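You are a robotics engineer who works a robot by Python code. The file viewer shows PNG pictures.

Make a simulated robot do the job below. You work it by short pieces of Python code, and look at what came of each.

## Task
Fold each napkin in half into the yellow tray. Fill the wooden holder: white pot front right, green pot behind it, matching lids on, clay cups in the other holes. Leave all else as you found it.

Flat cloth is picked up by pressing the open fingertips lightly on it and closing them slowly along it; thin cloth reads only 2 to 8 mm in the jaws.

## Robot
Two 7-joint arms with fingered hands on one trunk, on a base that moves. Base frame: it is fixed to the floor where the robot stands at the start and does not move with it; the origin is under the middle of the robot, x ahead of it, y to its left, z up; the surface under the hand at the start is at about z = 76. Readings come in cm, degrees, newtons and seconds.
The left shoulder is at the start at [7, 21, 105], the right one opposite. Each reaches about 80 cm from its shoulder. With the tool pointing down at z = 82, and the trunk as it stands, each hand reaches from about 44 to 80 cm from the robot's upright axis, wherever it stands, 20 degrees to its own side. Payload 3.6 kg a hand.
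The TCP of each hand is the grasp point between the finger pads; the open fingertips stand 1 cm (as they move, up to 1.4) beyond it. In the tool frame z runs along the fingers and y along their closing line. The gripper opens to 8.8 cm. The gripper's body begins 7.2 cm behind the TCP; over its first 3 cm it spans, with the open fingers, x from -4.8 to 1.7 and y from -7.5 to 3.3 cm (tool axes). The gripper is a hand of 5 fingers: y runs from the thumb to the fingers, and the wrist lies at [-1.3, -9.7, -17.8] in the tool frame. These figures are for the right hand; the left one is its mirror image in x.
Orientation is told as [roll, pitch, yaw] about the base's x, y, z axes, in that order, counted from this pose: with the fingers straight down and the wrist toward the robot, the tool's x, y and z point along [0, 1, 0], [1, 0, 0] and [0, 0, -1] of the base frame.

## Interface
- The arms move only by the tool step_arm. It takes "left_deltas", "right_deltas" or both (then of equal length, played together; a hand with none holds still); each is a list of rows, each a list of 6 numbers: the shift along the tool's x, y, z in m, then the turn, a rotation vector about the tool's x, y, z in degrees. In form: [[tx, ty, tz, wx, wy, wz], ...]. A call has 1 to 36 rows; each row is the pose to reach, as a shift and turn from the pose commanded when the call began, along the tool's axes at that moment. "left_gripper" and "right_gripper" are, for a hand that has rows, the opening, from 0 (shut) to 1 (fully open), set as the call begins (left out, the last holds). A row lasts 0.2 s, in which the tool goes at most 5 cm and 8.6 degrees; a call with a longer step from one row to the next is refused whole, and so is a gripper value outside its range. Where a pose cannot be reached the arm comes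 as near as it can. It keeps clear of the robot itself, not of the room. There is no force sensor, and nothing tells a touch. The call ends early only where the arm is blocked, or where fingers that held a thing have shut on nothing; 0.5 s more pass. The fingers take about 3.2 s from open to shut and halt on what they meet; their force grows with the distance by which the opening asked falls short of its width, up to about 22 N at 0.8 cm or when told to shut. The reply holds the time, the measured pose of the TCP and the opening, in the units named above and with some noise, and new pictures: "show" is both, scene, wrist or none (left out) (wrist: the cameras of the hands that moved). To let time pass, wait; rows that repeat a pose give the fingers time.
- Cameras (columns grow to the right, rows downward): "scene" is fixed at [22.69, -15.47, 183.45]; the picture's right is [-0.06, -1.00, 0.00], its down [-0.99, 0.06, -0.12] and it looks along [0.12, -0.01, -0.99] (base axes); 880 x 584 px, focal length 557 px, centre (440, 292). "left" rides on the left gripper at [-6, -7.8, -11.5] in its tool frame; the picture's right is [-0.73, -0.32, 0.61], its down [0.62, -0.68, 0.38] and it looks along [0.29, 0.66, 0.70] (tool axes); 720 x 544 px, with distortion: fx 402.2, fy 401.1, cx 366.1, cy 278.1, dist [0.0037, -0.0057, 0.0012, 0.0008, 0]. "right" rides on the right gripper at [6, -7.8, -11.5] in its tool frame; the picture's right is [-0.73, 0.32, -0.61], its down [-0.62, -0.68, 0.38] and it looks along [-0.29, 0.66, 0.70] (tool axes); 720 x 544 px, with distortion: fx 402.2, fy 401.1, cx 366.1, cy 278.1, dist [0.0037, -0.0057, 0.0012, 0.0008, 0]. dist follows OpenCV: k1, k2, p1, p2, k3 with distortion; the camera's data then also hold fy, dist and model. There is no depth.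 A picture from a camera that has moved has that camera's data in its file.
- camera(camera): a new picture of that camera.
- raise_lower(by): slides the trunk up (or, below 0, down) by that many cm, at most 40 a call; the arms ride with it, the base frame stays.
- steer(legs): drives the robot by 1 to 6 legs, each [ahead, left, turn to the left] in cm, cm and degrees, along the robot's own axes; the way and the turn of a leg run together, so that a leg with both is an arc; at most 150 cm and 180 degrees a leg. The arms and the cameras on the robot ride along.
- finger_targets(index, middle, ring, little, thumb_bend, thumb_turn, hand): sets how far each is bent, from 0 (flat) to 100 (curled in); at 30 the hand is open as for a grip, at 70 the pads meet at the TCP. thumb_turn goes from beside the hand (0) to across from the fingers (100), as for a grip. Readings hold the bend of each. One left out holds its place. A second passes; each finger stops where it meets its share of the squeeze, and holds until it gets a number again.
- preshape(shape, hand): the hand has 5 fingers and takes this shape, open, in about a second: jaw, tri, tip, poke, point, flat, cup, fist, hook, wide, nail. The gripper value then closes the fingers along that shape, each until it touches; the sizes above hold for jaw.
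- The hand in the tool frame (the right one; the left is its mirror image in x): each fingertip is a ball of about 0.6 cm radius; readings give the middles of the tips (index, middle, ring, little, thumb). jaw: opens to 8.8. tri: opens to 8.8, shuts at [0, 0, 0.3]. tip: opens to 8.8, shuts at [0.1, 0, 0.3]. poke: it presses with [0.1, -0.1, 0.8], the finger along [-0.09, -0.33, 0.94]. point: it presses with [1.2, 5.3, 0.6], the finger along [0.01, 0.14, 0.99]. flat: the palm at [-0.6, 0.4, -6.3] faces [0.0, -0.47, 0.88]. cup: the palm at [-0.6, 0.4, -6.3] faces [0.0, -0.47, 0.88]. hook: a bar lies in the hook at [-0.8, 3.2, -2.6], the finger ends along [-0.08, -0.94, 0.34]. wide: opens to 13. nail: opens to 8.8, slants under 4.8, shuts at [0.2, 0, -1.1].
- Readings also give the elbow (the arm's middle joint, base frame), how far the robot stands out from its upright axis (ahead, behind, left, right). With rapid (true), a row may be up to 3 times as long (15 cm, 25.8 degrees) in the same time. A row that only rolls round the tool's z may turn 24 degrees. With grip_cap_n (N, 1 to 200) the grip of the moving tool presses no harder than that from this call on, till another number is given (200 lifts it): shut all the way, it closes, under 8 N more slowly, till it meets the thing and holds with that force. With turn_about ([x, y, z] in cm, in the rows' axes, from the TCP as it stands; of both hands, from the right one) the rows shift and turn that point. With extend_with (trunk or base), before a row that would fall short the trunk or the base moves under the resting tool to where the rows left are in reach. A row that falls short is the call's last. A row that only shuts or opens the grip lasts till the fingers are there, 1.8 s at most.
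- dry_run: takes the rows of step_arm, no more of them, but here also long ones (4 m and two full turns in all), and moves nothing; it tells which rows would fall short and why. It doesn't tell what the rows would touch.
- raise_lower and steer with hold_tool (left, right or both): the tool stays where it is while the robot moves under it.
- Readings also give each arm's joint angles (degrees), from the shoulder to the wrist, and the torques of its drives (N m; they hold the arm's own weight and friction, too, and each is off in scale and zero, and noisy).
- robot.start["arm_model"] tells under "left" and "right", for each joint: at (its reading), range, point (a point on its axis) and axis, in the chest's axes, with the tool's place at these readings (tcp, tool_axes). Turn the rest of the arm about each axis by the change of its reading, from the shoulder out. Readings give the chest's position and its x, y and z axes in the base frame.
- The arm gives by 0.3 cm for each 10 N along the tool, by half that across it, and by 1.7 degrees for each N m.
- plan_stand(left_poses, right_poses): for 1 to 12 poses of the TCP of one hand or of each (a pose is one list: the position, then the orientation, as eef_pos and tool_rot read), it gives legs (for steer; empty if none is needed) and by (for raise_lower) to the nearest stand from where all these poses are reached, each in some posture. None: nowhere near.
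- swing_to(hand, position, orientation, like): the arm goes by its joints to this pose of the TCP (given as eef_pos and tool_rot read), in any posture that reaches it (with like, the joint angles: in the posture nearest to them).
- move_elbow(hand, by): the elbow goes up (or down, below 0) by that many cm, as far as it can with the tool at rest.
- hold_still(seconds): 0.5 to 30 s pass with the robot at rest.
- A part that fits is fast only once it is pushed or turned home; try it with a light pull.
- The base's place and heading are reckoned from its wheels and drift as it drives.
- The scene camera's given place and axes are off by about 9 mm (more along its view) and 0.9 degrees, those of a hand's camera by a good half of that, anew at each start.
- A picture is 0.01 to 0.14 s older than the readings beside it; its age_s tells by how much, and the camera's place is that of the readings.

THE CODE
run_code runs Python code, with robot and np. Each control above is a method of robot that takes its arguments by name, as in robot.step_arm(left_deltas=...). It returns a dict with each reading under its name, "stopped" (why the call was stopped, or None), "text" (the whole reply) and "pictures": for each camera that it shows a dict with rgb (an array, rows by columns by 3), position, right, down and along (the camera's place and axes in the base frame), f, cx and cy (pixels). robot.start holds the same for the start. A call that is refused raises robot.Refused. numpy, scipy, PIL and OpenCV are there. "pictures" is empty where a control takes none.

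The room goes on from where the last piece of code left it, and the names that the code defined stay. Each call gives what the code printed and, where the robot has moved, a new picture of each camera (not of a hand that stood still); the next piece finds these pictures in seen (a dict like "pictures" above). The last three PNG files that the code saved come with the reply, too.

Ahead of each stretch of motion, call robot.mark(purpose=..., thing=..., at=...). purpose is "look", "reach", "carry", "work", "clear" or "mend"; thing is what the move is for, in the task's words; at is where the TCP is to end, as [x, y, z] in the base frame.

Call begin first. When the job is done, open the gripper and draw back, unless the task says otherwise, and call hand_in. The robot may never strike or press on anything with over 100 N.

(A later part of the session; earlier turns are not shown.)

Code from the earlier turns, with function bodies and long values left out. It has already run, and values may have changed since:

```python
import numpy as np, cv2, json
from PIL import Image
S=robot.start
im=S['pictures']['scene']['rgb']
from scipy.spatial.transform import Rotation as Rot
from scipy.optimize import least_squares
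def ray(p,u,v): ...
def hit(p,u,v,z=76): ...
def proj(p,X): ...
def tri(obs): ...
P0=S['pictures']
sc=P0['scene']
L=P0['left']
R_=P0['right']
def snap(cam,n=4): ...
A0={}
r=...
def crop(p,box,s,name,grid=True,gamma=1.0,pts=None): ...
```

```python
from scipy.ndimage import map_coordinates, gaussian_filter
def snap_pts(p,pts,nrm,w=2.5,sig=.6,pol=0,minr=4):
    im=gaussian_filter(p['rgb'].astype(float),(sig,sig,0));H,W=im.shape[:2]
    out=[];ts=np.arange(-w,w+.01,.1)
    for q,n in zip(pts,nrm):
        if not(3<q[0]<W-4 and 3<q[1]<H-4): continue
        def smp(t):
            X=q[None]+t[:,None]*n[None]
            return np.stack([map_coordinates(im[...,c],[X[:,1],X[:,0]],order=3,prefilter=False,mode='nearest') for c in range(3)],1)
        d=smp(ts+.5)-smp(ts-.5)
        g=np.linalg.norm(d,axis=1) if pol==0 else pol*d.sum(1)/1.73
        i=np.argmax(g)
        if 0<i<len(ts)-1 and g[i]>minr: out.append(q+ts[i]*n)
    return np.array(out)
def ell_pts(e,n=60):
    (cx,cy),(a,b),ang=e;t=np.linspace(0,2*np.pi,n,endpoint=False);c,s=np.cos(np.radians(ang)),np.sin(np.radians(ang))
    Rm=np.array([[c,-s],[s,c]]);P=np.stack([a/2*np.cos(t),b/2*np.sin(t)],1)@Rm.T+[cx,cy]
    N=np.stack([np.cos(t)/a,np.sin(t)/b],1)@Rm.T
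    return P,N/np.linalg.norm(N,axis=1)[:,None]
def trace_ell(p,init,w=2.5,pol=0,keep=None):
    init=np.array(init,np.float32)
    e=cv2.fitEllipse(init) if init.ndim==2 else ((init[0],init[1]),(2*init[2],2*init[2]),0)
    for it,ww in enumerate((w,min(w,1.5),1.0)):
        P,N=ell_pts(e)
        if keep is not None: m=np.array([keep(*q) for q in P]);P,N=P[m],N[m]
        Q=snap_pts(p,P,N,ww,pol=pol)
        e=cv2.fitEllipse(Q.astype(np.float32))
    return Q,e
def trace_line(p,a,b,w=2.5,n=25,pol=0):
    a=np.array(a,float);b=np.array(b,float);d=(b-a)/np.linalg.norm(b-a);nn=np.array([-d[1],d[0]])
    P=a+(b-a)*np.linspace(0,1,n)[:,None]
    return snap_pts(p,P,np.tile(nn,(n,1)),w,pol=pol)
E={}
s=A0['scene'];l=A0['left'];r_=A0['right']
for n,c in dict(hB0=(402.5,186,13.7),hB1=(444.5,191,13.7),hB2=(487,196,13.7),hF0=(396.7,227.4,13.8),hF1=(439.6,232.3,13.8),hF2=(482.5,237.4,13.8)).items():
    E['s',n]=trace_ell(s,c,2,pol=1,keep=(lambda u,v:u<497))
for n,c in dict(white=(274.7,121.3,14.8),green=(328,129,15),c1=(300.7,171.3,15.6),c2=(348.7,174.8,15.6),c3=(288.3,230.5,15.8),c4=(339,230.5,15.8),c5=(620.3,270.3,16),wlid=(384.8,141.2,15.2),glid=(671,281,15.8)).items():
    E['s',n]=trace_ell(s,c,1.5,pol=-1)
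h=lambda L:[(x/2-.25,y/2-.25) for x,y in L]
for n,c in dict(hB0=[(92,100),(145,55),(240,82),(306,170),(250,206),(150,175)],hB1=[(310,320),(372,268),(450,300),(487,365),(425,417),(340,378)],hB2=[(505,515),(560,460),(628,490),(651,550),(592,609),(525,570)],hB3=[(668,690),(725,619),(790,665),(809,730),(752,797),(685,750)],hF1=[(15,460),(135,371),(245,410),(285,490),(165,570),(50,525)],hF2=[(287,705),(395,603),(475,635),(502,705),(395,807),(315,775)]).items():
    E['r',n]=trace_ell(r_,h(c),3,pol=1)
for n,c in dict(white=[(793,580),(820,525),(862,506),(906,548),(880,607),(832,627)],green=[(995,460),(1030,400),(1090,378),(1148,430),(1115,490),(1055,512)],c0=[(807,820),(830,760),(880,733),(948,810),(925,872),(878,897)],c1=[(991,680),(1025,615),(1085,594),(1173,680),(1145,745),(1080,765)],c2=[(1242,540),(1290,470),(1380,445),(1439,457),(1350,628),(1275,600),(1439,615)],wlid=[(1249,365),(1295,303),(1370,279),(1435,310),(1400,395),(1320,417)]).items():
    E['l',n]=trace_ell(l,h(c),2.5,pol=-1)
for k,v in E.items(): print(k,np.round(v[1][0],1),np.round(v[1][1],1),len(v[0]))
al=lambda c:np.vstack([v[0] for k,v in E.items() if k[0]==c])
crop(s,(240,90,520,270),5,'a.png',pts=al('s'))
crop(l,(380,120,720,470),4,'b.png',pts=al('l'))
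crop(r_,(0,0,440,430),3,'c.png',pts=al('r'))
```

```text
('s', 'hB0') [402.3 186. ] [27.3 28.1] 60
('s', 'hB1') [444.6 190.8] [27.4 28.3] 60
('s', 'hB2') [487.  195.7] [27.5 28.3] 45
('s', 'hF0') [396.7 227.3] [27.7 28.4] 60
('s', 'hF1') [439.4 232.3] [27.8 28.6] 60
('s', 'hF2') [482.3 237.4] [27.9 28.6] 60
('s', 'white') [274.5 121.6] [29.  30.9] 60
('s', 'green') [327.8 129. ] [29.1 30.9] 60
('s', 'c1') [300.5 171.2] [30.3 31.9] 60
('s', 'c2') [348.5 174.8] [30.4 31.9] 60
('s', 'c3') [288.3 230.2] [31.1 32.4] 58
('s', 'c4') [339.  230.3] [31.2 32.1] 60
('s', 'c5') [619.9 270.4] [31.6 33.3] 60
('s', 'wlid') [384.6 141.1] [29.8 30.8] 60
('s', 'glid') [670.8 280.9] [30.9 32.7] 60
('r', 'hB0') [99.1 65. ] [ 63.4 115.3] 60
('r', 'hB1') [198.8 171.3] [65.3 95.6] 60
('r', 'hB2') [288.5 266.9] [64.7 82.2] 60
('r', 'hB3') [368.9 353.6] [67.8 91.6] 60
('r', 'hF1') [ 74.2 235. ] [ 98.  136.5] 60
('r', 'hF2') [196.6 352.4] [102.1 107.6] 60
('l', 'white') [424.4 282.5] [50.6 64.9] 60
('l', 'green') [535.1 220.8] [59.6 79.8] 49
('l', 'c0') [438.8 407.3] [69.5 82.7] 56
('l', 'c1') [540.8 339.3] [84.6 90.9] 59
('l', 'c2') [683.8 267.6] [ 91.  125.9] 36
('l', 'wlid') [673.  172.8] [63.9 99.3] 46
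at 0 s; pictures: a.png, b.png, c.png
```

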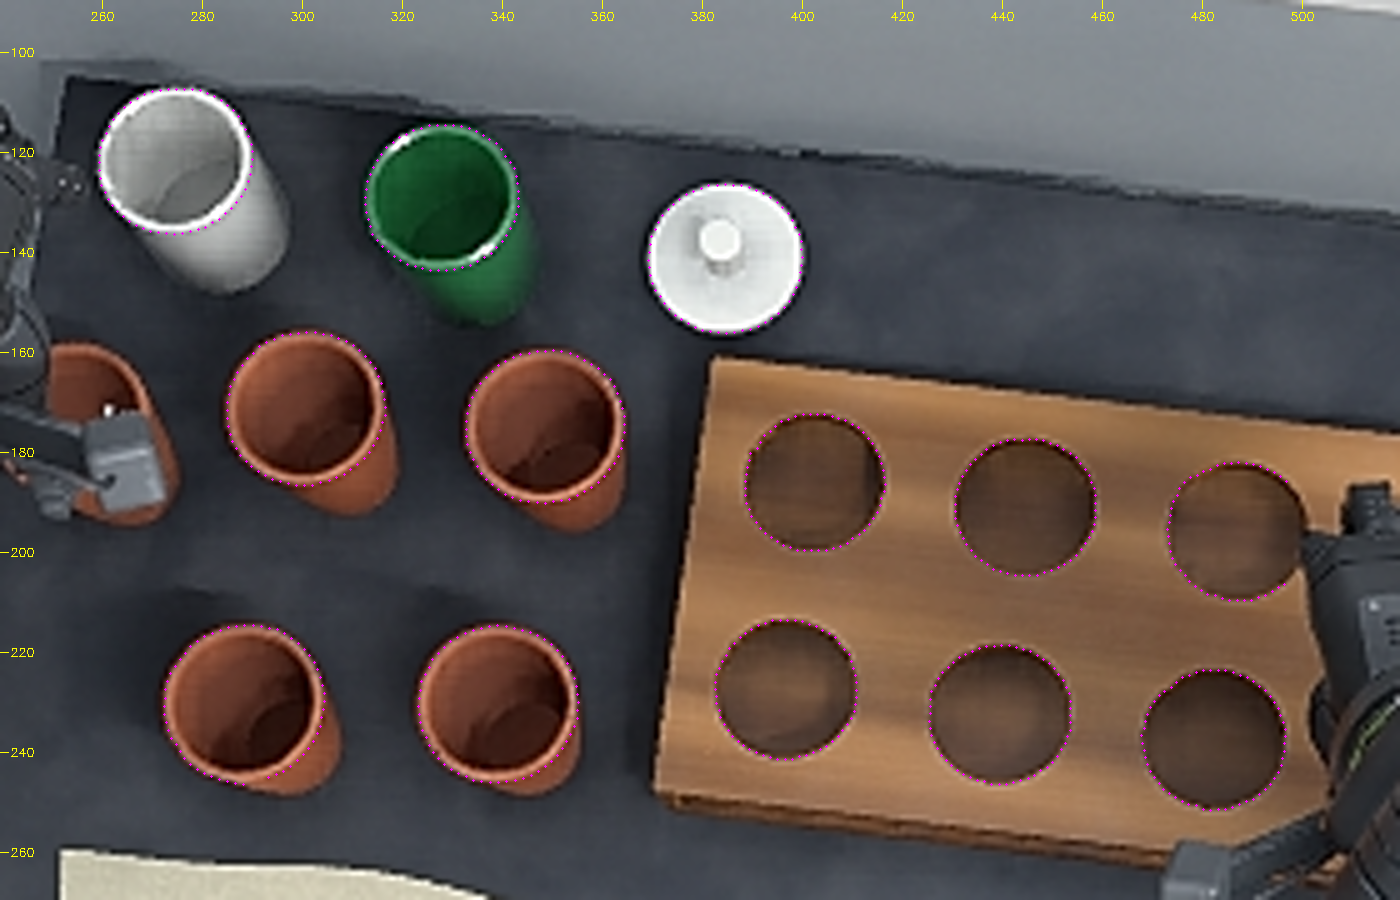

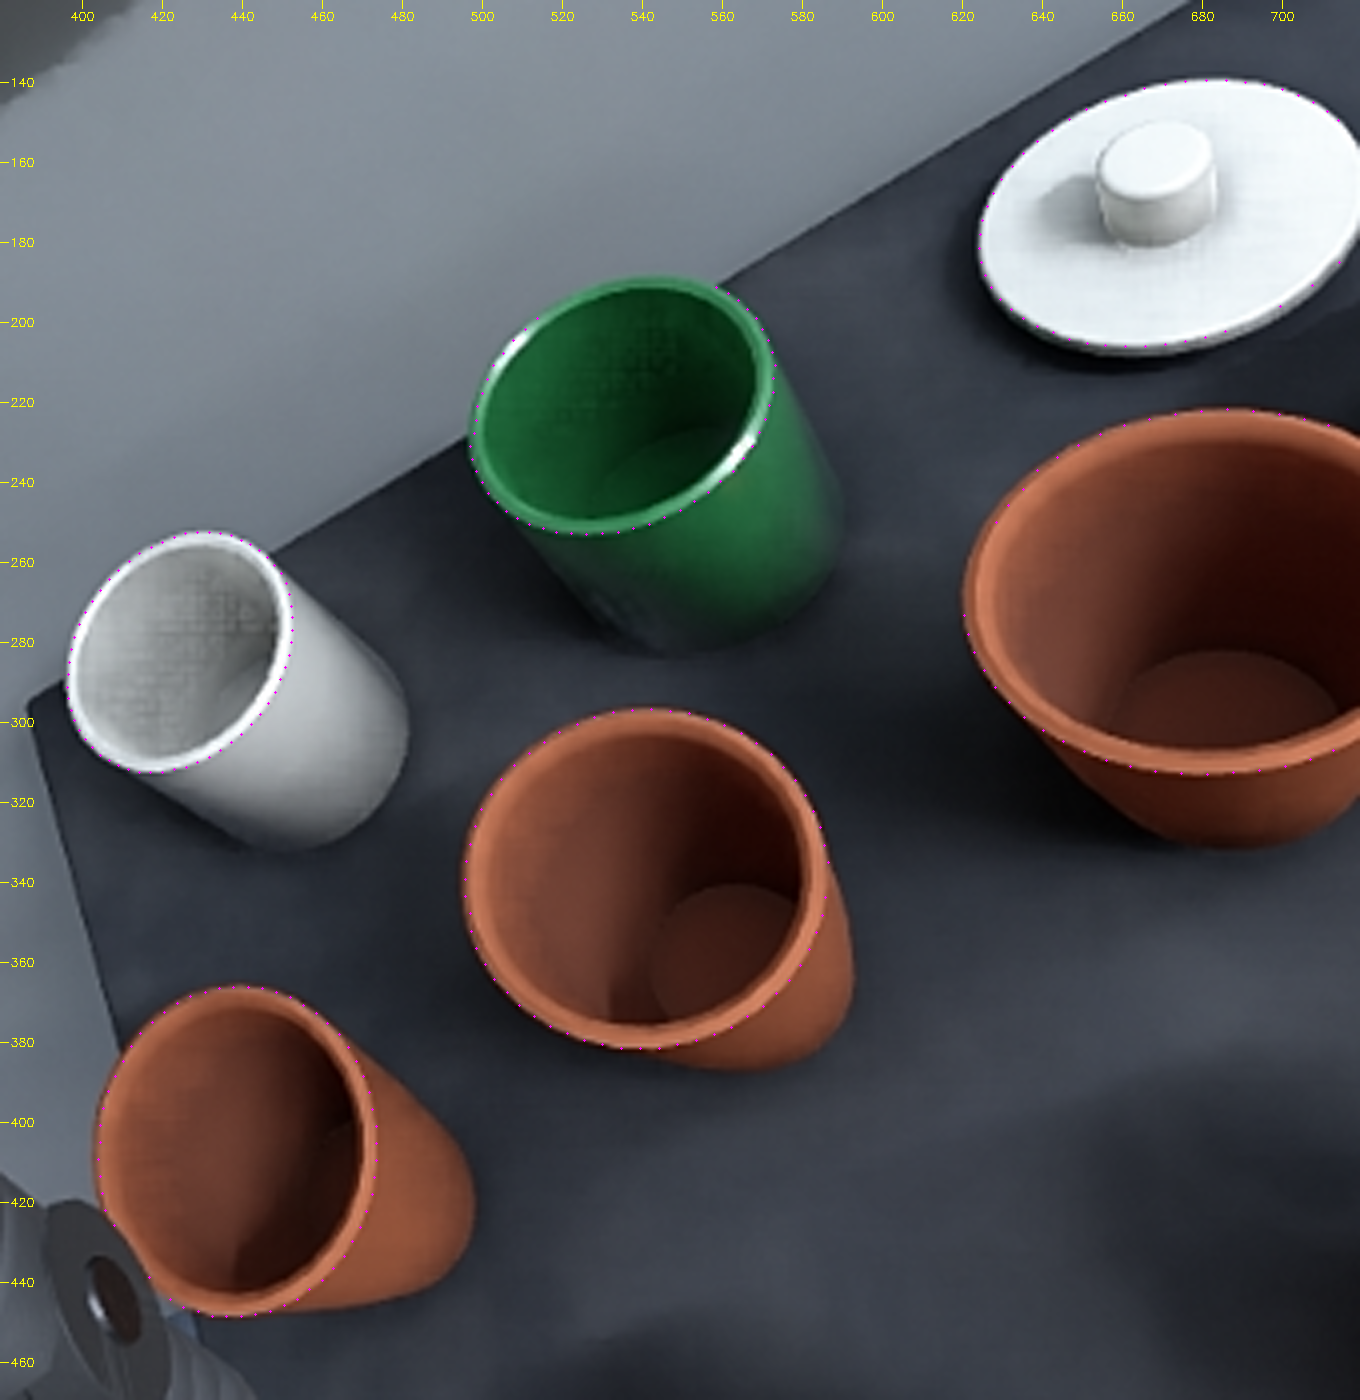

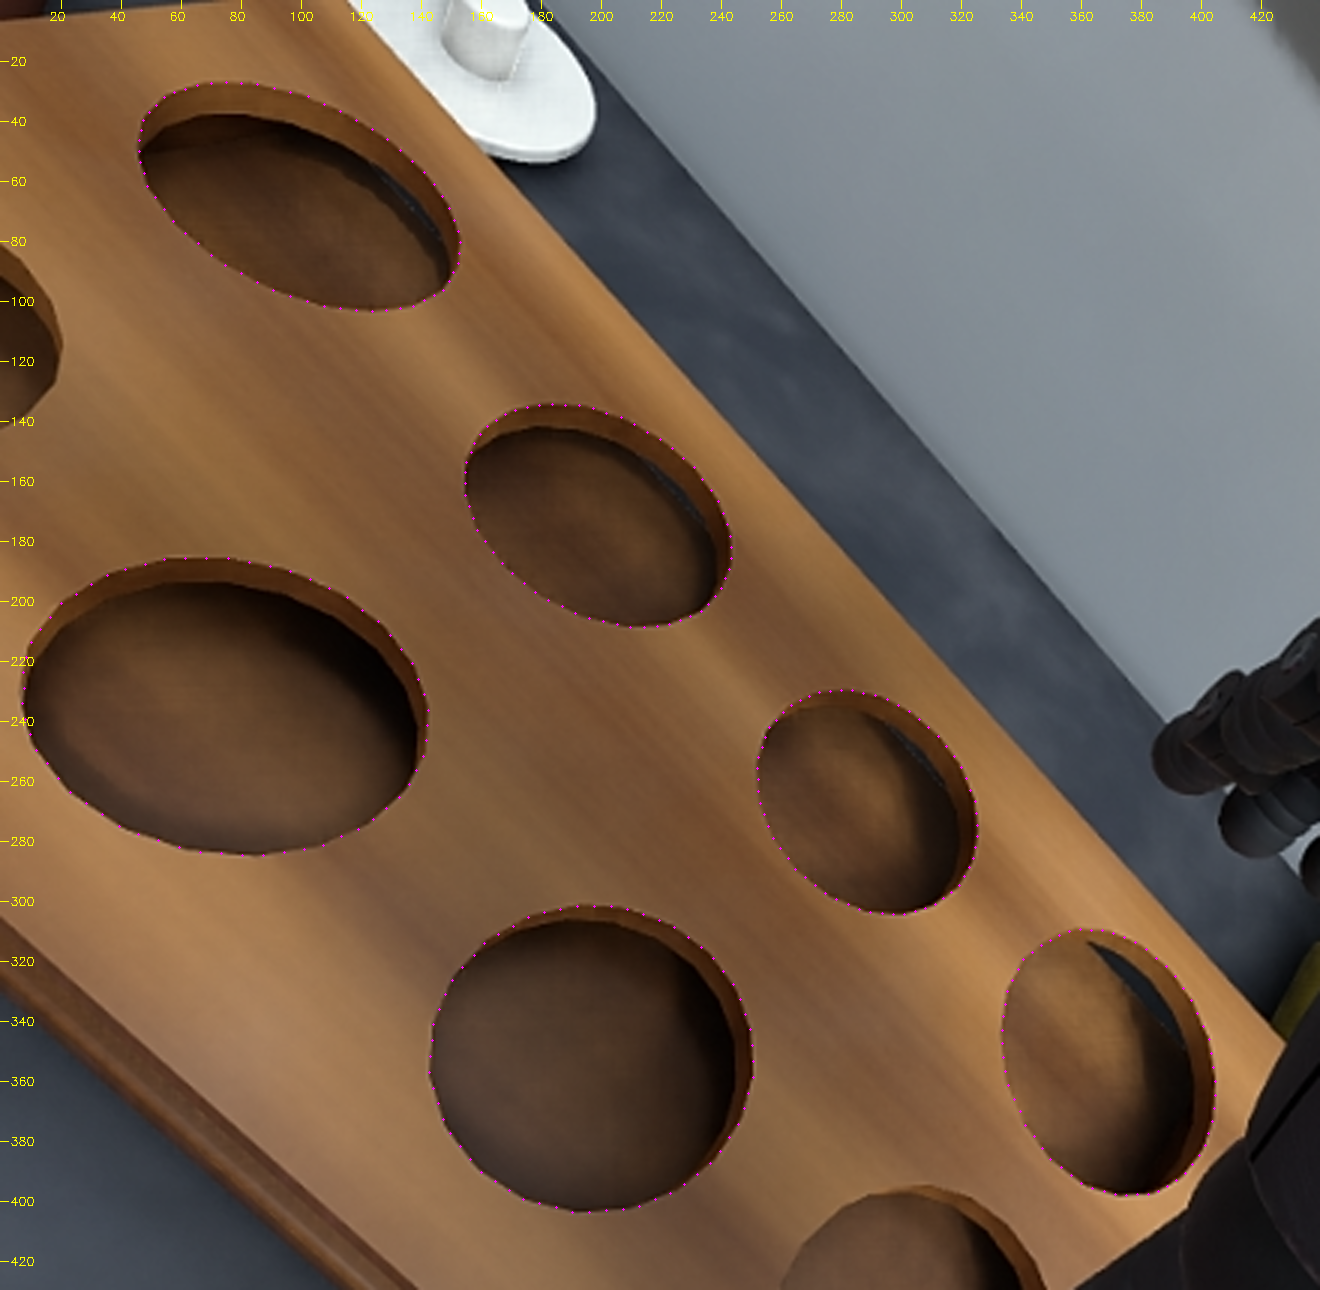

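```python
R0=np.array([[0,1,0],[1,0,0],[0,0,-1.]]).T
def Rtool(rpy): return Rot.from_euler('xyz',rpy,degrees=True).as_matrix()@R0
def pose(r,h): return np.array(r[h+'_eef_pos'],float),Rtool(r[h+'_tool_rot'])
for hnd,p,nm,box in(('left',l,'a.png',(260,200,480,544)),('right',r_,'b.png',(260,200,480,544))):
    t,Rm=pose(S,hnd)
    print(hnd,'cam in tool',Rm.T@(p['position']-t),Rm.T@p['right'],Rm.T@p['down'],Rm.T@p['along'])
    F=np.array(S[hnd+'_fingertips'])@Rm.T+t
    uv=proj(p,F);print(uv)
    pts=[]
    for f,q in zip(F,uv):
        rad=402*.6/((f-p['position'])@p['along'])
        pts+=[q]+[q+rad*np.array([np.cos(a),np.sin(a)]) for a in np.linspace(0,6.28,24)]
    crop(p,box,4,nm,gamma=.6,pts=pts)
```

```text
left cam in tool [ -6.08  -7.8  -11.52] [-0.73 -0.32  0.61] [ 0.63 -0.68  0.38] [0.29 0.66 0.7 ]
[[343.4  265.25]
 [322.36 281.3 ]
 [296.46 297.79]
 [250.16 307.18]
 [425.97 494.39]]
right cam in tool [  5.95  -7.67 -11.55] [-0.73  0.32 -0.61] [-0.62 -0.68  0.38] [-0.29  0.66  0.7 ]
[[384.95 264.47]
 [406.59 280.32]
 [432.79 297.36]
 [475.18 307.67]
 [298.51 497.71]]
at 0 s; pictures: a.png, b.png
```

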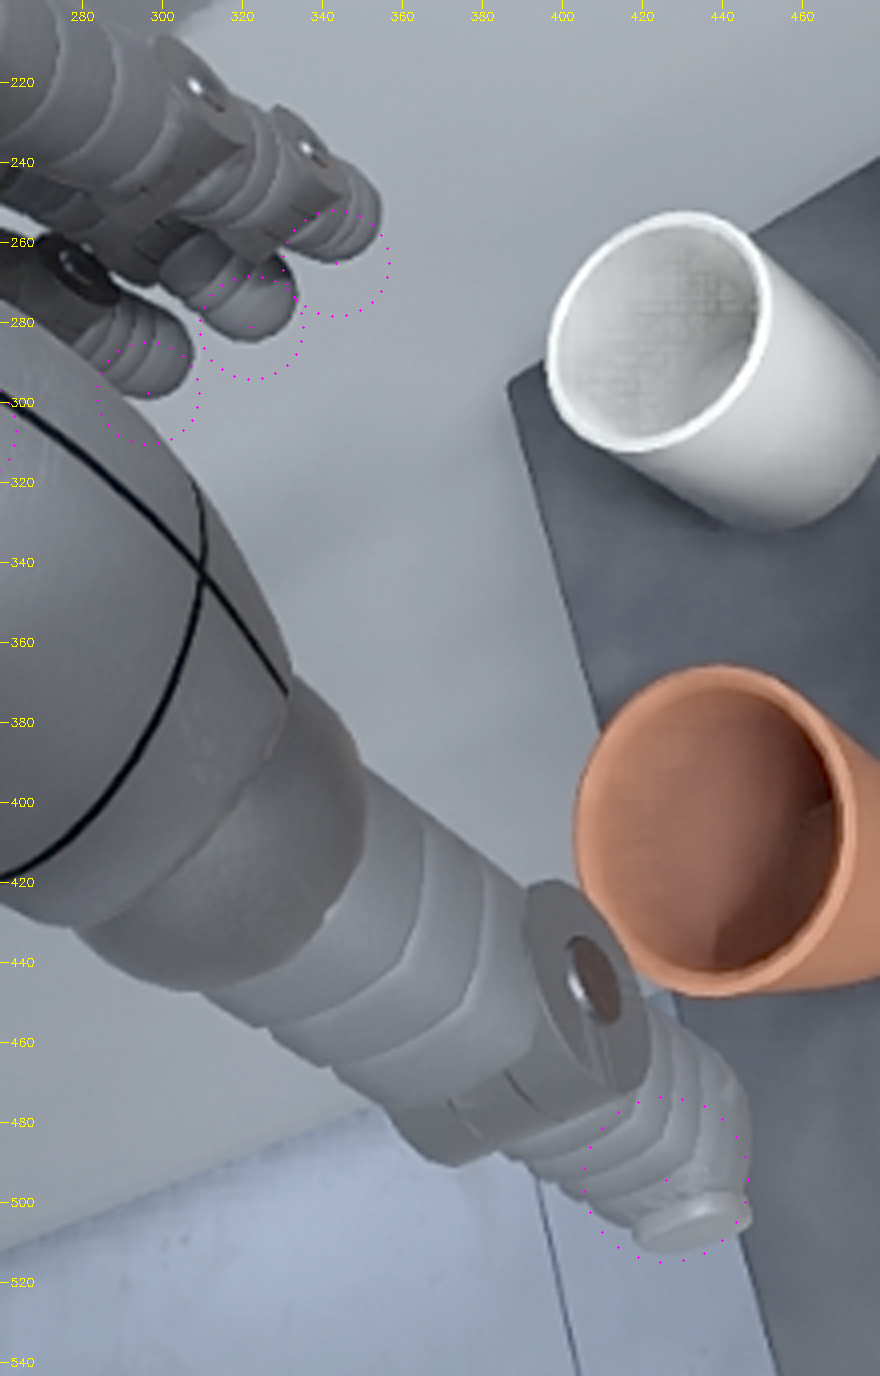

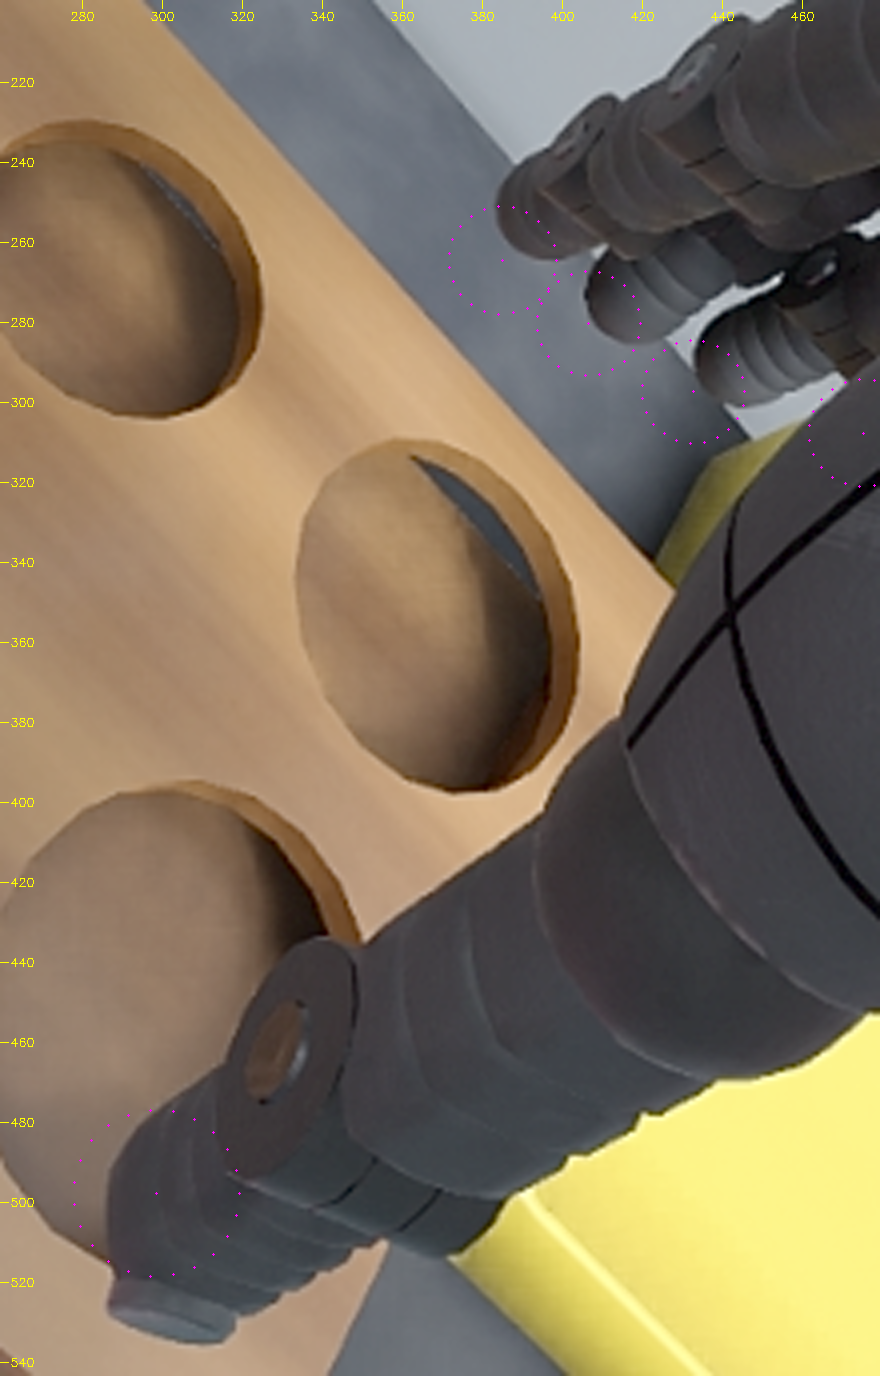

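```python
def rays(p,U):
    U=np.asarray(U,float).reshape(-1,2);f=p['f'];fy=p.get('fy',f)
    if 'dist' in p:
        K=np.array([[f,0,p['cx']],[0,fy,p['cy']],[0,0,1]])
        xy=cv2.undistortPoints(U[:,None,:],K,np.array(p['dist'],float))[:,0]
    else: xy=(U-[p['cx'],p['cy']])/[f,fy]
    return np.c_[xy,np.ones(len(xy))]@np.array([p['right'],p['down'],p['along']])
def hits(p,U,z):
    D=rays(p,U);o=np.array(p['position']);t=(z-o[2])/D[:,2];return o+D*t[:,None],t
def corr(p,d,dr=None):
    q=dict(p);A=np.array([p['right'],p['down'],p['along']]).T
    u_,_,vt=np.linalg.svd(A);A=u_@vt
    pos=np.array(p['position'])+A@d[:3];B=A@Rot.from_rotvec(np.radians(d[3:6])).as_matrix()
    if dr is not None:
        Rz=Rot.from_euler('z',dr[2],degrees=True).as_matrix();c=np.array([30,-20,0.]);pos=Rz@(pos-c)+c+[dr[0],dr[1],0];B=Rz@B
    q['position']=pos;q['right'],q['down'],q['along']=B.T;return q
LN={}
LN['s','left']=trace_line(s,(237,197),(204,392),2.5)
LN['s','front']=trace_line(s,(208,400.3),(305,412),2)
LN['s','front2']=trace_line(s,(320,414),(470,432),2)
LN['s','right']=trace_line(s,(716.5,265),(714,345),2.5)
LN['l','left']=trace_line(l,(388,300),(407,372),3)
LN['l','left2']=trace_line(l,(447,518),(452,538),3,n=6)
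LN['l','back']=np.vstack([trace_line(l,(565,187),(712,99),3),trace_line(l,(455,254),(492,231),3,n=8)])
LN['r','back']=trace_line(r_,(190,8),(382,235),3)
LN['r','hback']=trace_line(r_,(170,59),(420,338),3)
LN['s','hback']=trace_line(s,(386,161.5),(550,180.5),2)
LN['s','hleft']=trace_line(s,(381.5,165),(371,245),2)
LN['r','hleft']=trace_line(r_,(20,7),(95,1.5),3,n=10)
for k,v in LN.items(): 
    c=v.mean(0);u_,s_,vt=np.linalg.svd(v-c);print(k,len(v),s_[1]/np.sqrt(len(v)))
Pl=dict(s=[0.]*6,l=[0.]*6,r=[0.]*6,hold=[49.,-19,-10.3,7.8,82.,2.6],cupzr=[83.,2.9],potzr=[84.,2.7],lidzr=[77.,2.9],tab=[76.,-10.3,71,33,12,-63],hedge=[8.,16.])
for n,(c,z) in dict(white=('s',84),green=('s',84),c0=('l',83),c1=('s',83),c2=('s',83),c3=('s',83),c4=('s',83),c5=('s',83),wlid=('s',77),glid=('s',77)).items():
    Pl[n]=list(hit(A0[{'s':'scene','l':'left'}[c]],*E[c,n][1][0],z)[:2])
def pack(P): return np.concatenate([np.array(v,float) for v in P.values()])
def unpack(x,P):
    o={};i=0
    for k,v in P.items(): o[k]=x[i:i+len(v)];i+=len(v)
    return o
def holec(P,n):
    x,y,a,pt,z,r=P['hold'];a=np.radians(a);U=np.array([np.cos(a),np.sin(a)]);V=np.array([-np.sin(a),np.cos(a)])
    return np.array([x,y])+U*pt*(.5 if n[1]=='B' else -.5)+V*pt*(1.5-int(n[2]))
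def circ(P,n):
    if n[0]=='h': return holec(P,n),P['hold'][4],P['hold'][5]
    k='cupzr' if n[0]=='c' else 'lidzr' if 'lid' in n else 'potzr'
    return P[n],P[k][0],P[k][1]
tips={'l':[(342.5,252.5),(321.5,272.3),(295.5,286.8),None,(427,490)],'r':[(395.7,251.5),(418.3,273),(445.5,288.8),None,(307,511)]}
V0={'s':s,'l':l,'r':r_}
def res0(P):
    C={c:corr(V0[c],P[c]) for c in 'slr'};R=[]
    for (c,n),(Q,e) in E.items():
        cc,z,rad=circ(P,n);X,t=hits(C[c],Q,z)
        bias=0
        R.append((np.linalg.norm(X[:,:2]-cc,axis=1)-rad)/t*C[c]['f']/(1.5 if n[0]=='h' else 2.5))
    for (c,n),Q in LN.items():
        if n[0]=='h':
            a=np.radians(P['hold'][2]);X,t=hits(C[c],Q,P['hold'][4]);X=X[:,:2]-P['hold'][:2]
        else:
            a=np.radians(P['tab'][1]);X,t=hits(C[c],Q,P['tab'][0]);X=X[:,:2]
        uu=X@[np.cos(a),np.sin(a)];vv=X@[-np.sin(a),np.cos(a)]
        d={'left':vv-P['tab'][3],'back':uu-P['tab'][2],'front':uu-P['tab'][4],'right':vv-P['tab'][5],'hback':uu-P['hedge'][0],'hleft':vv-P['hedge'][1]}[n.rstrip('2')]
        R.append(d/t*C[c]['f']/2)
    for c,hn in(('l','left'),('r','right')):
        t,Rm=pose(S,hn);F=np.array(S[hn+'_fingertips'])@Rm.T+t;uv=proj(C[c],F)
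        for i,q in enumerate(tips[c]):
            if q: R.append((uv[i]-q)/(2.5 if i<4 else 5))
        R.append(P[c][:3]/.35);R.append(P[c][3:]/.4)
    R.append(P['s'][:3]/[.6,.6,1.0]);R.append(P['s'][3:]/.7);R.append([(P['tab'][0]-76)/.5])
    return np.concatenate(R)
o=least_squares(lambda x:res0(unpack(x,Pl)),pack(Pl),loss='soft_l1')
PP=unpack(o.x,Pl);sd=unpack(np.sqrt(np.diag(np.linalg.pinv(o.jac.T@o.jac))),Pl)
for k in PP: print(k,PP[k],sd[k])
print(o.cost,len(o.fun),o.fun[-41:])
```

```text
('s', 'left') 25 0.14716838675229926
('s', 'front') 25 0.14497690829231163
('s', 'front2') 25 0.369537655443831
('s', 'right') 25 0.43831135499468277
('l', 'left') 25 0.07631285309360267
('l', 'left2') 6 0.05961725757965409
('l', 'back') 33 0.08062077871615769
('r', 'back') 25 0.0642348317658474
('r', 'hback') 25 0.060235360621796616
('s', 'hback') 25 0.12259243462985099
('s', 'hleft') 25 0.12202759474279978
('r', 'hleft') 5 0.12671124259800476
s [ 0.11 -0.03 -0.4   0.49 -0.3  -0.  ] [0.47 0.47 0.42 0.25 0.25 0.2 ]
l [ 0.04  0.44  0.37 -0.05 -0.12  0.07] [0.09 0.13 0.27 0.33 0.24 0.19]
r [-0.27  0.35  1.02 -0.1  -0.47 -0.04] [0.08 0.1  0.22 0.18 0.16 0.15]
hold [ 50.77 -21.07 -10.08   8.2   80.21   2.73] [0.19 0.1  0.21 0.05 0.25 0.02]
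cupzr [82.55  2.98] [0.43 0.03]
potzr [81.83  2.92] [0.46 0.04]
lidzr [76.57  3.1 ] [0.51 0.04]
tab [ 76.09 -10.13  72.26  33.57  12.67 -62.32] [0.38 0.22 0.4  0.28 0.18 0.46]
hedge [ 8.56 16.83] [0.06 0.11]
white [70.67 14.27] [0.38 0.22]
green [68.57  4.  ] [0.35 0.14]
c0 [60.23 18.16] [0.28 0.24]
c1 [60.17  9.26] [0.27 0.16]
c2 [58.93  0.19] [0.26 0.12]
c3 [48.9  11.81] [0.23 0.21]
c4 [48.34  2.36] [0.22 0.16]
c5 [ 37.84 -49.05] [0.22 0.3 ]
wlid [67.69 -6.35] [0.34 0.12]
glid [ 36.13 -60.69] [0.25 0.41]
210.72947300630094 1853 [-0.08  0.08  0.08  0.08  0.03 -0.33  0.13  0.95 -0.03 -0.3  -0.17  0.69  0.11 -0.88  0.12  1.24  1.06 -0.12 -0.31  0.17  0.03  1.31  0.06 -0.45  0.23  0.5
 -0.31 -1.3  -0.77  0.99  2.92 -0.24 -1.17 -0.09  0.18 -0.05 -0.4   0.7  -0.43 -0.01  0.18]
at 0 s; pictures: none, as the robot has not moved
```

```python
CAL={'scene':PP['s'].copy(),'left':PP['l'].copy(),'right':PP['r'].copy()}
TA=-10.1;ca,sa=np.cos(np.radians(TA)),np.sin(np.radians(TA))
MT=np.array([[ca,-sa,0],[sa,ca,0],[0,0,1]])
toT=lambda X:np.asarray(X,float)@MT
toB=lambda X:np.asarray(X,float)@MT.T
cs,cl,cr=[corr(A0[c],CAL[c]) for c in('scene','left','right')]
def line_uz(obs):
    A=[];b=[]
    for p,u,v in obs:
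        o,d=ray(p,u,v);o=toT(o);d=toT(d);n=np.array([d[2],-d[0]]);n/=np.linalg.norm(n);A.append(n);b.append(n@o[[0,2]])
    return np.linalg.lstsq(np.array(A),np.array(b),rcond=None)[0]
print('sill bottom',line_uz([(cs,52,40),(cs,735,116),(cl,240,177),(cl,432,0),(cr,600,0),(cr,719,183)]))
print('sill top',line_uz([(cs,42,32),(cs,744,108),(cl,190,170),(cl,375,0)]))
print('tray rim back',line_uz([(cs,572,140),(cs,722,156),(cr,567,416),(cr,640,502)]))
print('tray rim front',line_uz([(cs,562,238),(cs,715,257),(cr,392,498),(cr,438,540)]))
for z in (78,79,80):
    print(z,toT(hits(cs,[(572,140),(722,156),(728,165),(724,250),(715,257),(562,238),(556.5,230),(563,150)],z)[0])[:,:2].round(1).tolist())
print('floor',toT(hits(cs,[(565,149),(716,167),(713,250)],76.4)[0]))
print('lamp',toT(hit(cs,762,372,2)),toT(hit(cs,715,372,2)),'crate',toT(hit(cs,14,410,25)))
for n in PP:
    if len(PP[n])==2 and n[-2:]!='zr' and n!='hedge': print(n,toT([*PP[n],0])[:2])
for n in('hF0','hF3','hB0','hB3'): print(n,toT([*holec(PP,n),0])[:2])
def napmask(im,which):
    hsv=cv2.cvtColor(im,cv2.COLOR_RGB2HSV).astype(int);H,Sa,V=hsv[...,0],hsv[...,1],hsv[...,2]
    m={'cream':(H>18)&(H<45)&(Sa>15)&(Sa<90)&(V>110),'pink':(H>150)&(H<176)&(Sa>45)&(V>100),'teal':(H>82)&(H<98)&(Sa>120)&(V>60)}[which].astype(np.uint8)
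    m=cv2.morphologyEx(m,cv2.MORPH_OPEN,np.ones((3,3),np.uint8))
    n,lab,st,_=cv2.connectedComponentsWithStats(m);i=1+np.argmax(st[1:,4]);return (lab==i).astype(np.uint8)
def napout(p,which,z=76.3):
    m=napmask(p['rgb'],which);c=max(cv2.findContours(m,cv2.RETR_EXTERNAL,cv2.CHAIN_APPROX_NONE)[0],key=len)[:,0]
    return toT(hits(p,c,z)[0])[:,:2]
def napinfo(O):
    cs_=[O[np.argmax(O@d)] for d in([1,1],[1,-1],[-1,-1],[-1,1])]
    print(' corners FL,FR,NR,NL',np.round(cs_,1).tolist())
    v0,v1=O[:,1].min(),O[:,1].max()
    for v in np.linspace(v0+1.5,v1-1.5,7):
        q=O[abs(O[:,1]-v)<.3,0];print('  v %.1f u %.1f..%.1f mid %.2f'%(v,q.min(),q.max(),(q.min()+q.max())/2))
    um=(O[:,0].min()+O[:,0].max())/2;q=O[abs(O[:,0]-um)<.4,1];print('  sides at mid',q.min().round(1),q.max().round(1))
for w in('cream','pink'):
    print(w);napinfo(napout(cs,w))
```

```text
sill bottom [69.08 99.84]
sill top [ 69.34 101.9 ]
tray rim back [71.25 79.51]
tray rim front [50.96 80.94]
78 [[71.8, -31.5], [72.0, -61.2], [70.3, -62.5], [53.2, -62.6], [51.6, -61.0], [51.8, -31.4], [53.3, -30.2], [69.5, -29.9]]
79 [[71.4, -31.3], [71.6, -60.7], [69.9, -62.0], [52.9, -62.1], [51.3, -60.5], [51.6, -31.2], [53.0, -30.0], [69.1, -29.8]]
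80 [[70.9, -31.1], [71.1, -60.2], [69.5, -61.5], [52.6, -61.7], [51.1, -60.1], [51.3, -31.0], [52.7, -29.8], [68.7, -29.6]]
floor [[ 70.47 -30.6   76.4 ]
 [ 70.3  -60.88  76.4 ]
 [ 53.34 -61.27  76.4 ]]
lamp [  34.76 -113.82    2.  ] [ 32.94 -98.81   2.  ] crate [ -2.32 106.8   25.  ]
white [67.08 26.45]
green [66.8  15.96]
c0 [56.11 28.45]
c1 [57.61 19.67]
c2 [57.98 10.52]
c3 [46.07 20.2 ]
c4 [47.18 10.8 ]
c5 [ 45.86 -41.66]
wlid [67.76  5.62]
glid [ 46.21 -53.42]
hF0 [49.58  0.45]
hF3 [ 49.59 -24.14]
hB0 [57.78  0.46]
hB3 [ 57.78 -24.14]
cream
 corners FL,FR,NR,NL [[40.4, 28.3], [40.1, 3.6], [15.3, 4.3], [15.7, 28.7]]
  v 4.6 u 15.2..40.2 mid 27.74
  v 8.4 u 15.8..40.2 mid 27.97
  v 12.2 u 16.0..40.9 mid 28.46
  v 16.0 u 15.9..41.3 mid 28.60
  v 19.8 u 16.2..41.0 mid 28.61
  v 23.6 u 16.3..40.8 mid 28.55
  v 27.4 u 15.9..40.7 mid 28.28
  sides at mid 3.2 28.4
pink
 corners FL,FR,NR,NL [[40.7, -2.4], [40.2, -26.8], [15.5, -26.4], [15.8, -1.6]]
  v -25.9 u 15.2..40.3 mid 27.77
  v -22.1 u 15.7..40.4 mid 28.05
  v -18.3 u 16.0..41.0 mid 28.47
  v -14.5 u 15.8..41.3 mid 28.59
  v -10.7 u 16.2..41.1 mid 28.62
  v -6.9 u 16.2..40.8 mid 28.55
  v -3.0 u 15.8..40.8 mid 28.27
  sides at mid -27.4 -1.9
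at 0 s; pictures: none, as the robot has not moved
```

```python
AM=S['arm_model']
def rodr(a,th):
    K=np.array([[0,-a[2],a[1]],[a[2],0,-a[0]],[-a[1],a[0],0]]);return np.eye(3)+np.sin(th)*K+(1-np.cos(th))*K@K
MD={}
for hn in('left','right'):
    m=AM[hn];ax=np.array(m['axis'],float);ax/=np.linalg.norm(ax,axis=1)[:,None]
    Rt=np.array(m['tool_axes'],float).T;u_,_,vt=np.linalg.svd(Rt)
    MD[hn]=dict(at=np.array(m['at']),rng=np.array(m['range']),pt=np.array(m['point'],float),ax=ax,tcp=np.array(m['tcp'],float),R=u_@vt)
def fk(hn,q,jac=False):
    m=MD[hn];Rm=np.eye(3);t=np.zeros(3);ps=[];axs=[]
    for i in range(7):
        p=Rm@m['pt'][i]+t;a=Rm@m['ax'][i];ps.append(p);axs.append(a)
        Q=rodr(a,np.radians(q[i]-m['at'][i]));Rm=Q@Rm;t=Q@(t-p)+p
    X=Rm@m['tcp']+t;Rr=Rm@m['R']
    if jac:
        ps=np.array(ps);axs=np.array(axs)
        return X,Rr,np.vstack([np.cross(axs,X-ps).T,axs.T]),ps
    return X,Rr
def ik(hn,X,Rr,q0=None,it=60):
    m=MD[hn];q=np.array(m['at'] if q0 is None else q0,float);lo,hi=m['rng'].T
    for k in range(it):
        x,r,J,ps=fk(hn,q,True);e=np.r_[X-x,20*Rot.from_matrix(Rr@r.T).as_rotvec()];J=J.copy();J[3:]*=20
        Ji=J.T@np.linalg.inv(J@J.T+.5*np.eye(6))
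        g=(np.exp(-(q-lo)/10)-np.exp(-(hi-q)/10))*.3
        dq=Ji@e+(np.eye(7)-np.linalg.pinv(J)@J)@g*(k<it-6)
        dq*=min(1,.3/np.abs(dq).max());q=np.clip(q+np.degrees(dq),lo,hi)
    x,r,J,ps=fk(hn,q,True);err=np.linalg.norm(X-x)+20*np.linalg.norm(Rot.from_matrix(Rr@r.T).as_rotvec())
    return q,err,np.min(np.minimum(q-lo,hi-q)),ps
def test(hn,base,zc,P,rpy=(0,0,0),q0=None):
    Rz=Rot.from_euler('z',base[2],degrees=True).as_matrix()
    X=Rz.T@(np.array(P,float)-[base[0],base[1],zc])-[.26,0,0]
    q,err,mg,ps=ik(hn,X,Rz.T@Rtool(rpy),q0)
    return q,err,mg,(ps+[.26,0,0])@Rz.T+[base[0],base[1],zc]
for zc in(105,115,125,135):
    print('chest z',zc)
    for d in(25,30,35,40,45,55,65,72,78):
        o_=[]
        for y in(-45,-30,-10,10,25):
            q,err,mg,ps=test('right',(0,0,0),zc,(d,y,77))
            o_.append('%3.0f(j%d)'%(mg,1+np.argmin(np.minimum(q-MD['right']['rng'][:,0],MD['right']['rng'][:,1]-q))) if err<.3 else '   -   ')
        print('  ',d,' '.join(o_))
```

```text
chest z 105
   25  10(j4)    -       -       -       -   
   30  14(j4)    -       -      2(j2)    -   
   35  19(j4)    -       -      7(j2)    -   
   40  26(j4)   7(j4)   7(j4)  12(j2)    -   
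   45  35(j4)  17(j4)  14(j6)  15(j6)    -   
   55  41(j3)  33(j6)  22(j6)  19(j6)    -   
   65  42(j3)  40(j6)  30(j6)  13(j2)    -   
   72    -     42(j6)  35(j6)    -       -   
   78    -       -       -       -       -   
chest z 115
   25  17(j3)   0(j4)    -       -       -   
   30  24(j4)   5(j4)    -      1(j6)    -   
   35  29(j4)  11(j4)   0(j6)   5(j6)    -   
   40  36(j4)  18(j4)   7(j6)   9(j6)    -   
   45  39(j3)  27(j4)  13(j6)  12(j6)    -   
   55  40(j3)  39(j3)  24(j6)  19(j2)    -   
   65  38(j4)  41(j3)  36(j6)    -       -   
   72    -     20(j4)  22(j4)    -       -   
   78    -       -       -       -       -   
chest z 125
   25  26(j3)  20(j4)  12(j6)    -       -   
   30  37(j3)  23(j4)   4(j6)    -       -   
   35  38(j3)  28(j4)   5(j6)   3(j6)    -   
   40  38(j3)  35(j4)  11(j6)   8(j6)    -   
   45  36(j3)  39(j3)  18(j6)  13(j6)    -   
   55  12(j3)  39(j3)  32(j6)  14(j2)    -   
   65    -     40(j4)  33(j2)    -       -   
   72    -       -       -       -       -   
   78    -       -       -       -       -   
chest z 135
   25    -     33(j6)  15(j6)   8(j6)    -   
   30  22(j7)  37(j6)  15(j6)   6(j6)    -   
   35  29(j7)  41(j3)  18(j6)  11(j6)    -   
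   40  40(j7)  41(j3)  23(j6)  18(j2)    -   
   45  55(j4)  41(j3)  30(j6)  13(j2)    -   
   55    -     38(j3)  37(j2)    -       -   
   65    -       -       -       -       -   
   72    -       -       -       -       -   
   78    -       -       -       -       -
at 0 s; pictures: none, as the robot has not moved
```

```python
def RT(pitch=0,yaw=0,roll=0):
    # tool rotation in TABLE axes; pitch>0: fingers point ahead
    return Rot.from_euler('z',yaw,degrees=True).as_matrix()@Rot.from_euler('y',-pitch,degrees=True).as_matrix()@Rot.from_euler('x',roll,degrees=True).as_matrix()@R0
def testT(hn,base,zc,P,Rm,q0=None,it=40):
    Rz=Rot.from_euler('z',base[2],degrees=True).as_matrix()
    X=Rz.T@(np.array(P,float)-[base[0],base[1],zc])-[.26,0,0]
    q,err,mg,ps=ik(hn,X,Rz.T@Rm,q0,it)
    return (mg if err<.3 else -err),q,(ps+[.26,0,0])@Rz.T+[base[0],base[1],zc]
def pair(base,zc,u,v,z,pitch):
    return [round(testT(hn,base,zc,(u,v+sg*9.5,z),RT(pitch))[0]) for hn,sg in(('left',1),('right',-1))]
for zc in(105,113):
  for base in[(-15,-46,0),(-12,-46,0),(-15,-38,-5),(-10,-32,-10),(-10,-32,0),(-15,-28,-10),(-15,-22,-15),(-12,-15,-15),(-15,0,0),(-15,5,0)]:
    print(zc,base,'teal',pair(base,zc,28.3,-45,77,0),pair(base,zc,28.3,-45,96,10),'pink',pair(base,zc,28.3,-14.5,77,0),'cream',pair(base,zc,28.3,16,77,0),'touch',pair(base,zc,68,-46,89,30),'end',pair(base,zc,57,-46,77.5,15))
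```

```text
105 (-15, -46, 0) teal [12, 13] [5, 6] pink [25, -1] cream [23, -59] touch [19, 19] end [37, 38]
105 (-12, -46, 0) teal [7, 9] [-1, 1] pink [20, -2] cream [21, -57] touch [35, 36] end [33, 33]
105 (-15, -38, -5) teal [13, 14] [9, 6] pink [13, 6] cream [27, -56] touch [20, -1] end [32, 39]
105 (-10, -32, -10) teal [11, 7] [7, -1] pink [-4, 8] cream [24, -45] touch [30, 36] end [22, 38]
105 (-10, -32, 0) teal [14, 0] [14, -8] pink [2, 13] cream [30, -37] touch [13, 42] end [25, 38]
105 (-15, -28, -10) teal [14, 19] [18, 10] pink [3, 16] cream [31, -40] touch [-3, -5] end [28, 39]
105 (-15, -22, -15) teal [14, 26] [16, 18] pink [-1, 18] cream [23, -32] touch [-4, -8] end [25, 25]
105 (-12, -15, -15) teal [10, 27] [11, 19] pink [-4, 17] cream [16, -16] touch [-5, -11] end [11, 34]
105 (-15, 0, 0) teal [-33, 34] [-29, 21] pink [16, 10] cream [11, 16] touch [-43, -16] end [-46, -6]
105 (-15, 5, 0) teal [-44, 34] [-40, 20] pink [15, 13] cream [9, 16] touch [-49, -19] end [-53, -9]
113 (-15, -46, 0) teal [11, 11] [3, 5] pink [33, 0] cream [-1, -65] touch [-1, -1] end [37, 37]
113 (-12, -46, 0) teal [7, 7] [-3, -1] pink [28, -2] cream [23, -62] touch [31, 32] end [37, 38]
113 (-15, -38, -5) teal [9, 16] [7, 4] pink [21, 6] cream [12, -54] touch [-2, -3] end [33, 38]
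113 (-10, -32, -10) teal [6, 16] [5, -3] pink [6, 8] cream [18, -47] touch [32, 30] end [25, 38]
113 (-10, -32, 0) teal [9, 9] [13, -12] pink [11, 9] cream [30, -40] touch [-1, 43] end [22, 39]
113 (-15, -28, -10) teal [10, 26] [16, 9] pink [12, 13] cream [25, -43] touch [-4, -5] end [23, 31]
113 (-15, -22, -15) teal [11, 34] [15, 16] pink [9, 15] cream [23, -34] touch [-5, -8] end [17, -3]
113 (-12, -15, -15) teal [9, 34] [7, 18] pink [0, 14] cream [20, -15] touch [-6, -22] end [-2, -3]
113 (-15, 0, 0) teal [-31, 34] [-30, 35] pink [12, 18] cream [19, 12] touch [-41, -19] end [-46, -11]
113 (-15, 5, 0) teal [-50, 35] [-41, 34] pink [11, 21] cream [18, 12] touch [-46, -20] end [-53, -13]
at 0 s; pictures: none, as the robot has not moved
```

```python
from scipy.spatial.transform import Slerp
from scipy.interpolate import CubicSpline, PchipInterpolator
LAST=S;LOG=[];CMD={}
DR=np.zeros(3)   # base drift: true = Rz(DR[2]) about C0 + DR[:2]
C0=np.array([30,-20,0.])
def told2true(X,Rm):
    Rz=Rot.from_euler('z',DR[2],degrees=True).as_matrix();return Rz@(X-C0)+C0+[DR[0],DR[1],0],Rz@Rm
def meas(h,r=None):
    X,Rm=told2true(*pose(r or LAST,h));return toT(X),MT.T@Rm
def angs(Rm):
    e=Rot.from_matrix(Rm@R0.T).as_euler('xyz',degrees=True);return np.array([-e[1],e[2],e[0]])
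def baseT(r=None):
    b=(r or LAST)['robot x, y, heading'];X,_=told2true(np.array([b[0],b[1],0.]),np.eye(3));return np.r_[toT(X)[:2],b[2]+DR[2]-TA]
def rep(r,hs=('left','right'),tips=False):
    print('t',r['time_s'],'stopped',r['stopped'],'base',baseT(r),'chest z',r['chest position'][2])
    for h in hs:
        X,Rm=meas(h,r);print(' ',h,X,'p/y/r',angs(Rm),'w',r[h+'_grip_width'],'q',np.round(r[h+'_joint angles']).tolist(),'tq',r[h+'_joint torques'])
        if h in CMD: print('     off cmd',X-CMD[h][0])
        if tips: print('     tips',r[h+'_fingertips'],r[h+'_bend'])
    ex=[t for t in r['text'].split('\n') if not any(t.startswith(k) for k in('time_s','left_','right_','trunk tr','robot x','stands out','chest '))]
    if ex: print('  !!',ex)
def sync(hs=('left','right')):
    for h in hs: CMD[h]=meas(h)
def mark(p,t,at): robot.mark(purpose=p,thing=t,at=[float(round(a,1)) for a in toB(at)])
def leg_to(u,v,hd=0):
    b=baseT();th=np.radians(hd-b[2]);a=np.radians(b[2]);d=np.array([u,v])-b[:2]
    d=np.array([[np.cos(a),np.sin(a)],[-np.sin(a),np.cos(a)]])@d
    if abs(th)>1e-3:
        Vm=np.array([[np.sin(th),-(1-np.cos(th))],[1-np.cos(th),np.sin(th)]])/th;d=np.linalg.solve(Vm,d)
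    return [float(d[0]),float(d[1]),float(np.degrees(th))]
def drive(legs,**kw):
    global LAST
    LAST=robot.steer(legs=legs,**kw);LOG.append(LAST);sync();return LAST
def path(h,wps,v=16,w=32,n=None,hold=0,ease=.3,start=None):
    """smooth path through waypoints [(pos,R),...] in table axes from the commanded pose; returns one pose per row"""
    X0,Rs=start or CMD[h];P=np.array([X0]+[np.array(p,float) for p,_ in wps]);Rl=[Rs]
    for _,q in wps: Rl.append(Rl[-1] if q is None else q)
    Rr=Rot.from_matrix(np.array(Rl))
    seg=np.array([max(np.linalg.norm(P[i+1]-P[i])/v,np.degrees((Rr[i+1]*Rr[i].inv()).magnitude())/w,1e-3) for i in range(len(P)-1)])
    T=np.r_[0,np.cumsum(seg)];f=PchipInterpolator(T,P);sl=Slerp(T,Rr)
    n=n or max(2,int(np.ceil(T[-1]/(1-ease)/.2)))
    tt=np.linspace(0,1,400);vel=np.clip(np.minimum(tt,1-tt)/max(ease,1e-6),0,1)+1e-3;s_=np.cumsum(vel);s_=(s_-s_[0])/(s_[-1]-s_[0])
    ts=np.clip(np.interp(np.arange(1,n+1)/n,tt,s_)*T[-1],0,T[-1])
    out=[(f(t),sl(t).as_matrix()) for t in ts];return out+[out[-1]]*hold
def rows(h,ps):
    X0,Rs=CMD[h];return [[float(a) for a in np.r_[Rs.T@(p-X0)/100,np.degrees(Rot.from_matrix(Rs.T@q).as_rotvec())]] for p,q in ps]
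def dry(left=None,right=None):
    kw={h+'_deltas':rows(h,p) for h,p in(('left',left),('right',right)) if p}
    return robot.dry_run(**kw)['text']
def go(left=None,right=None,gl=None,gr=None,**kw):
    global LAST
    ps={h:list(p) for h,p in(('left',left),('right',right)) if p};n=max(len(p) for p in ps.values())
    for h,p in ps.items():
        p+=[p[-1]]*(n-len(p));kw[h+'_deltas']=rows(h,p)
    if gl is not None: kw['left_gripper']=float(gl)
    if gr is not None: kw['right_gripper']=float(gr)
    LAST=robot.step_arm(**kw);LOG.append(LAST)
    for h,p in ps.items():
        CMD[h]=p[-1]
        if LAST['stopped'] or np.linalg.norm(meas(h)[0]-p[-1][0])>1.0: print('SHORT',h,meas(h)[0]-p[-1][0],LAST['stopped']);CMD[h]=meas(h)
    return LAST
sync();print(baseT(),leg_to(-17,1.5))
mark('reach','cream napkin',(39,14.5,99.4))
rep(drive([leg_to(-17,1.5)]));print(LAST['stands out'],LAST['robot x, y, heading'])
```

```text
[ 0.03 -0.19 10.1 ] [-16.84049339511214, 3.183986636455042, -10.1]
t 1.9 stopped None base [-17.31   1.99  -0.5 ] chest z 105.0
  left [39.19 14.39 99.53] p/y/r [-0.1 -0.1  0.1] w 8.78 q [124.0, 38.0, -111.0, 103.0, 82.0, -68.0, 67.0] tq [13.02, -1.7, 5.73, -2.18, -0.38, 0.25, 0.0]
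     off cmd [0. 0. 0.]
  right [ 27.57 -26.46  91.29] p/y/r [-0.  -0.1  0.1] w 8.78 q [120.0, 79.0, -114.0, 132.0, 68.0, -69.0, 58.0] tq [6.73, -4.62, 5.74, -1.06, -0.35, 0.36, 0.0]
     off cmd [0. 0. 0.]
[63.0, 27.0, 45.0, 58.0] [-16.69, 4.99, -10.6]
at 2 s; pictures: scene, right, left
```

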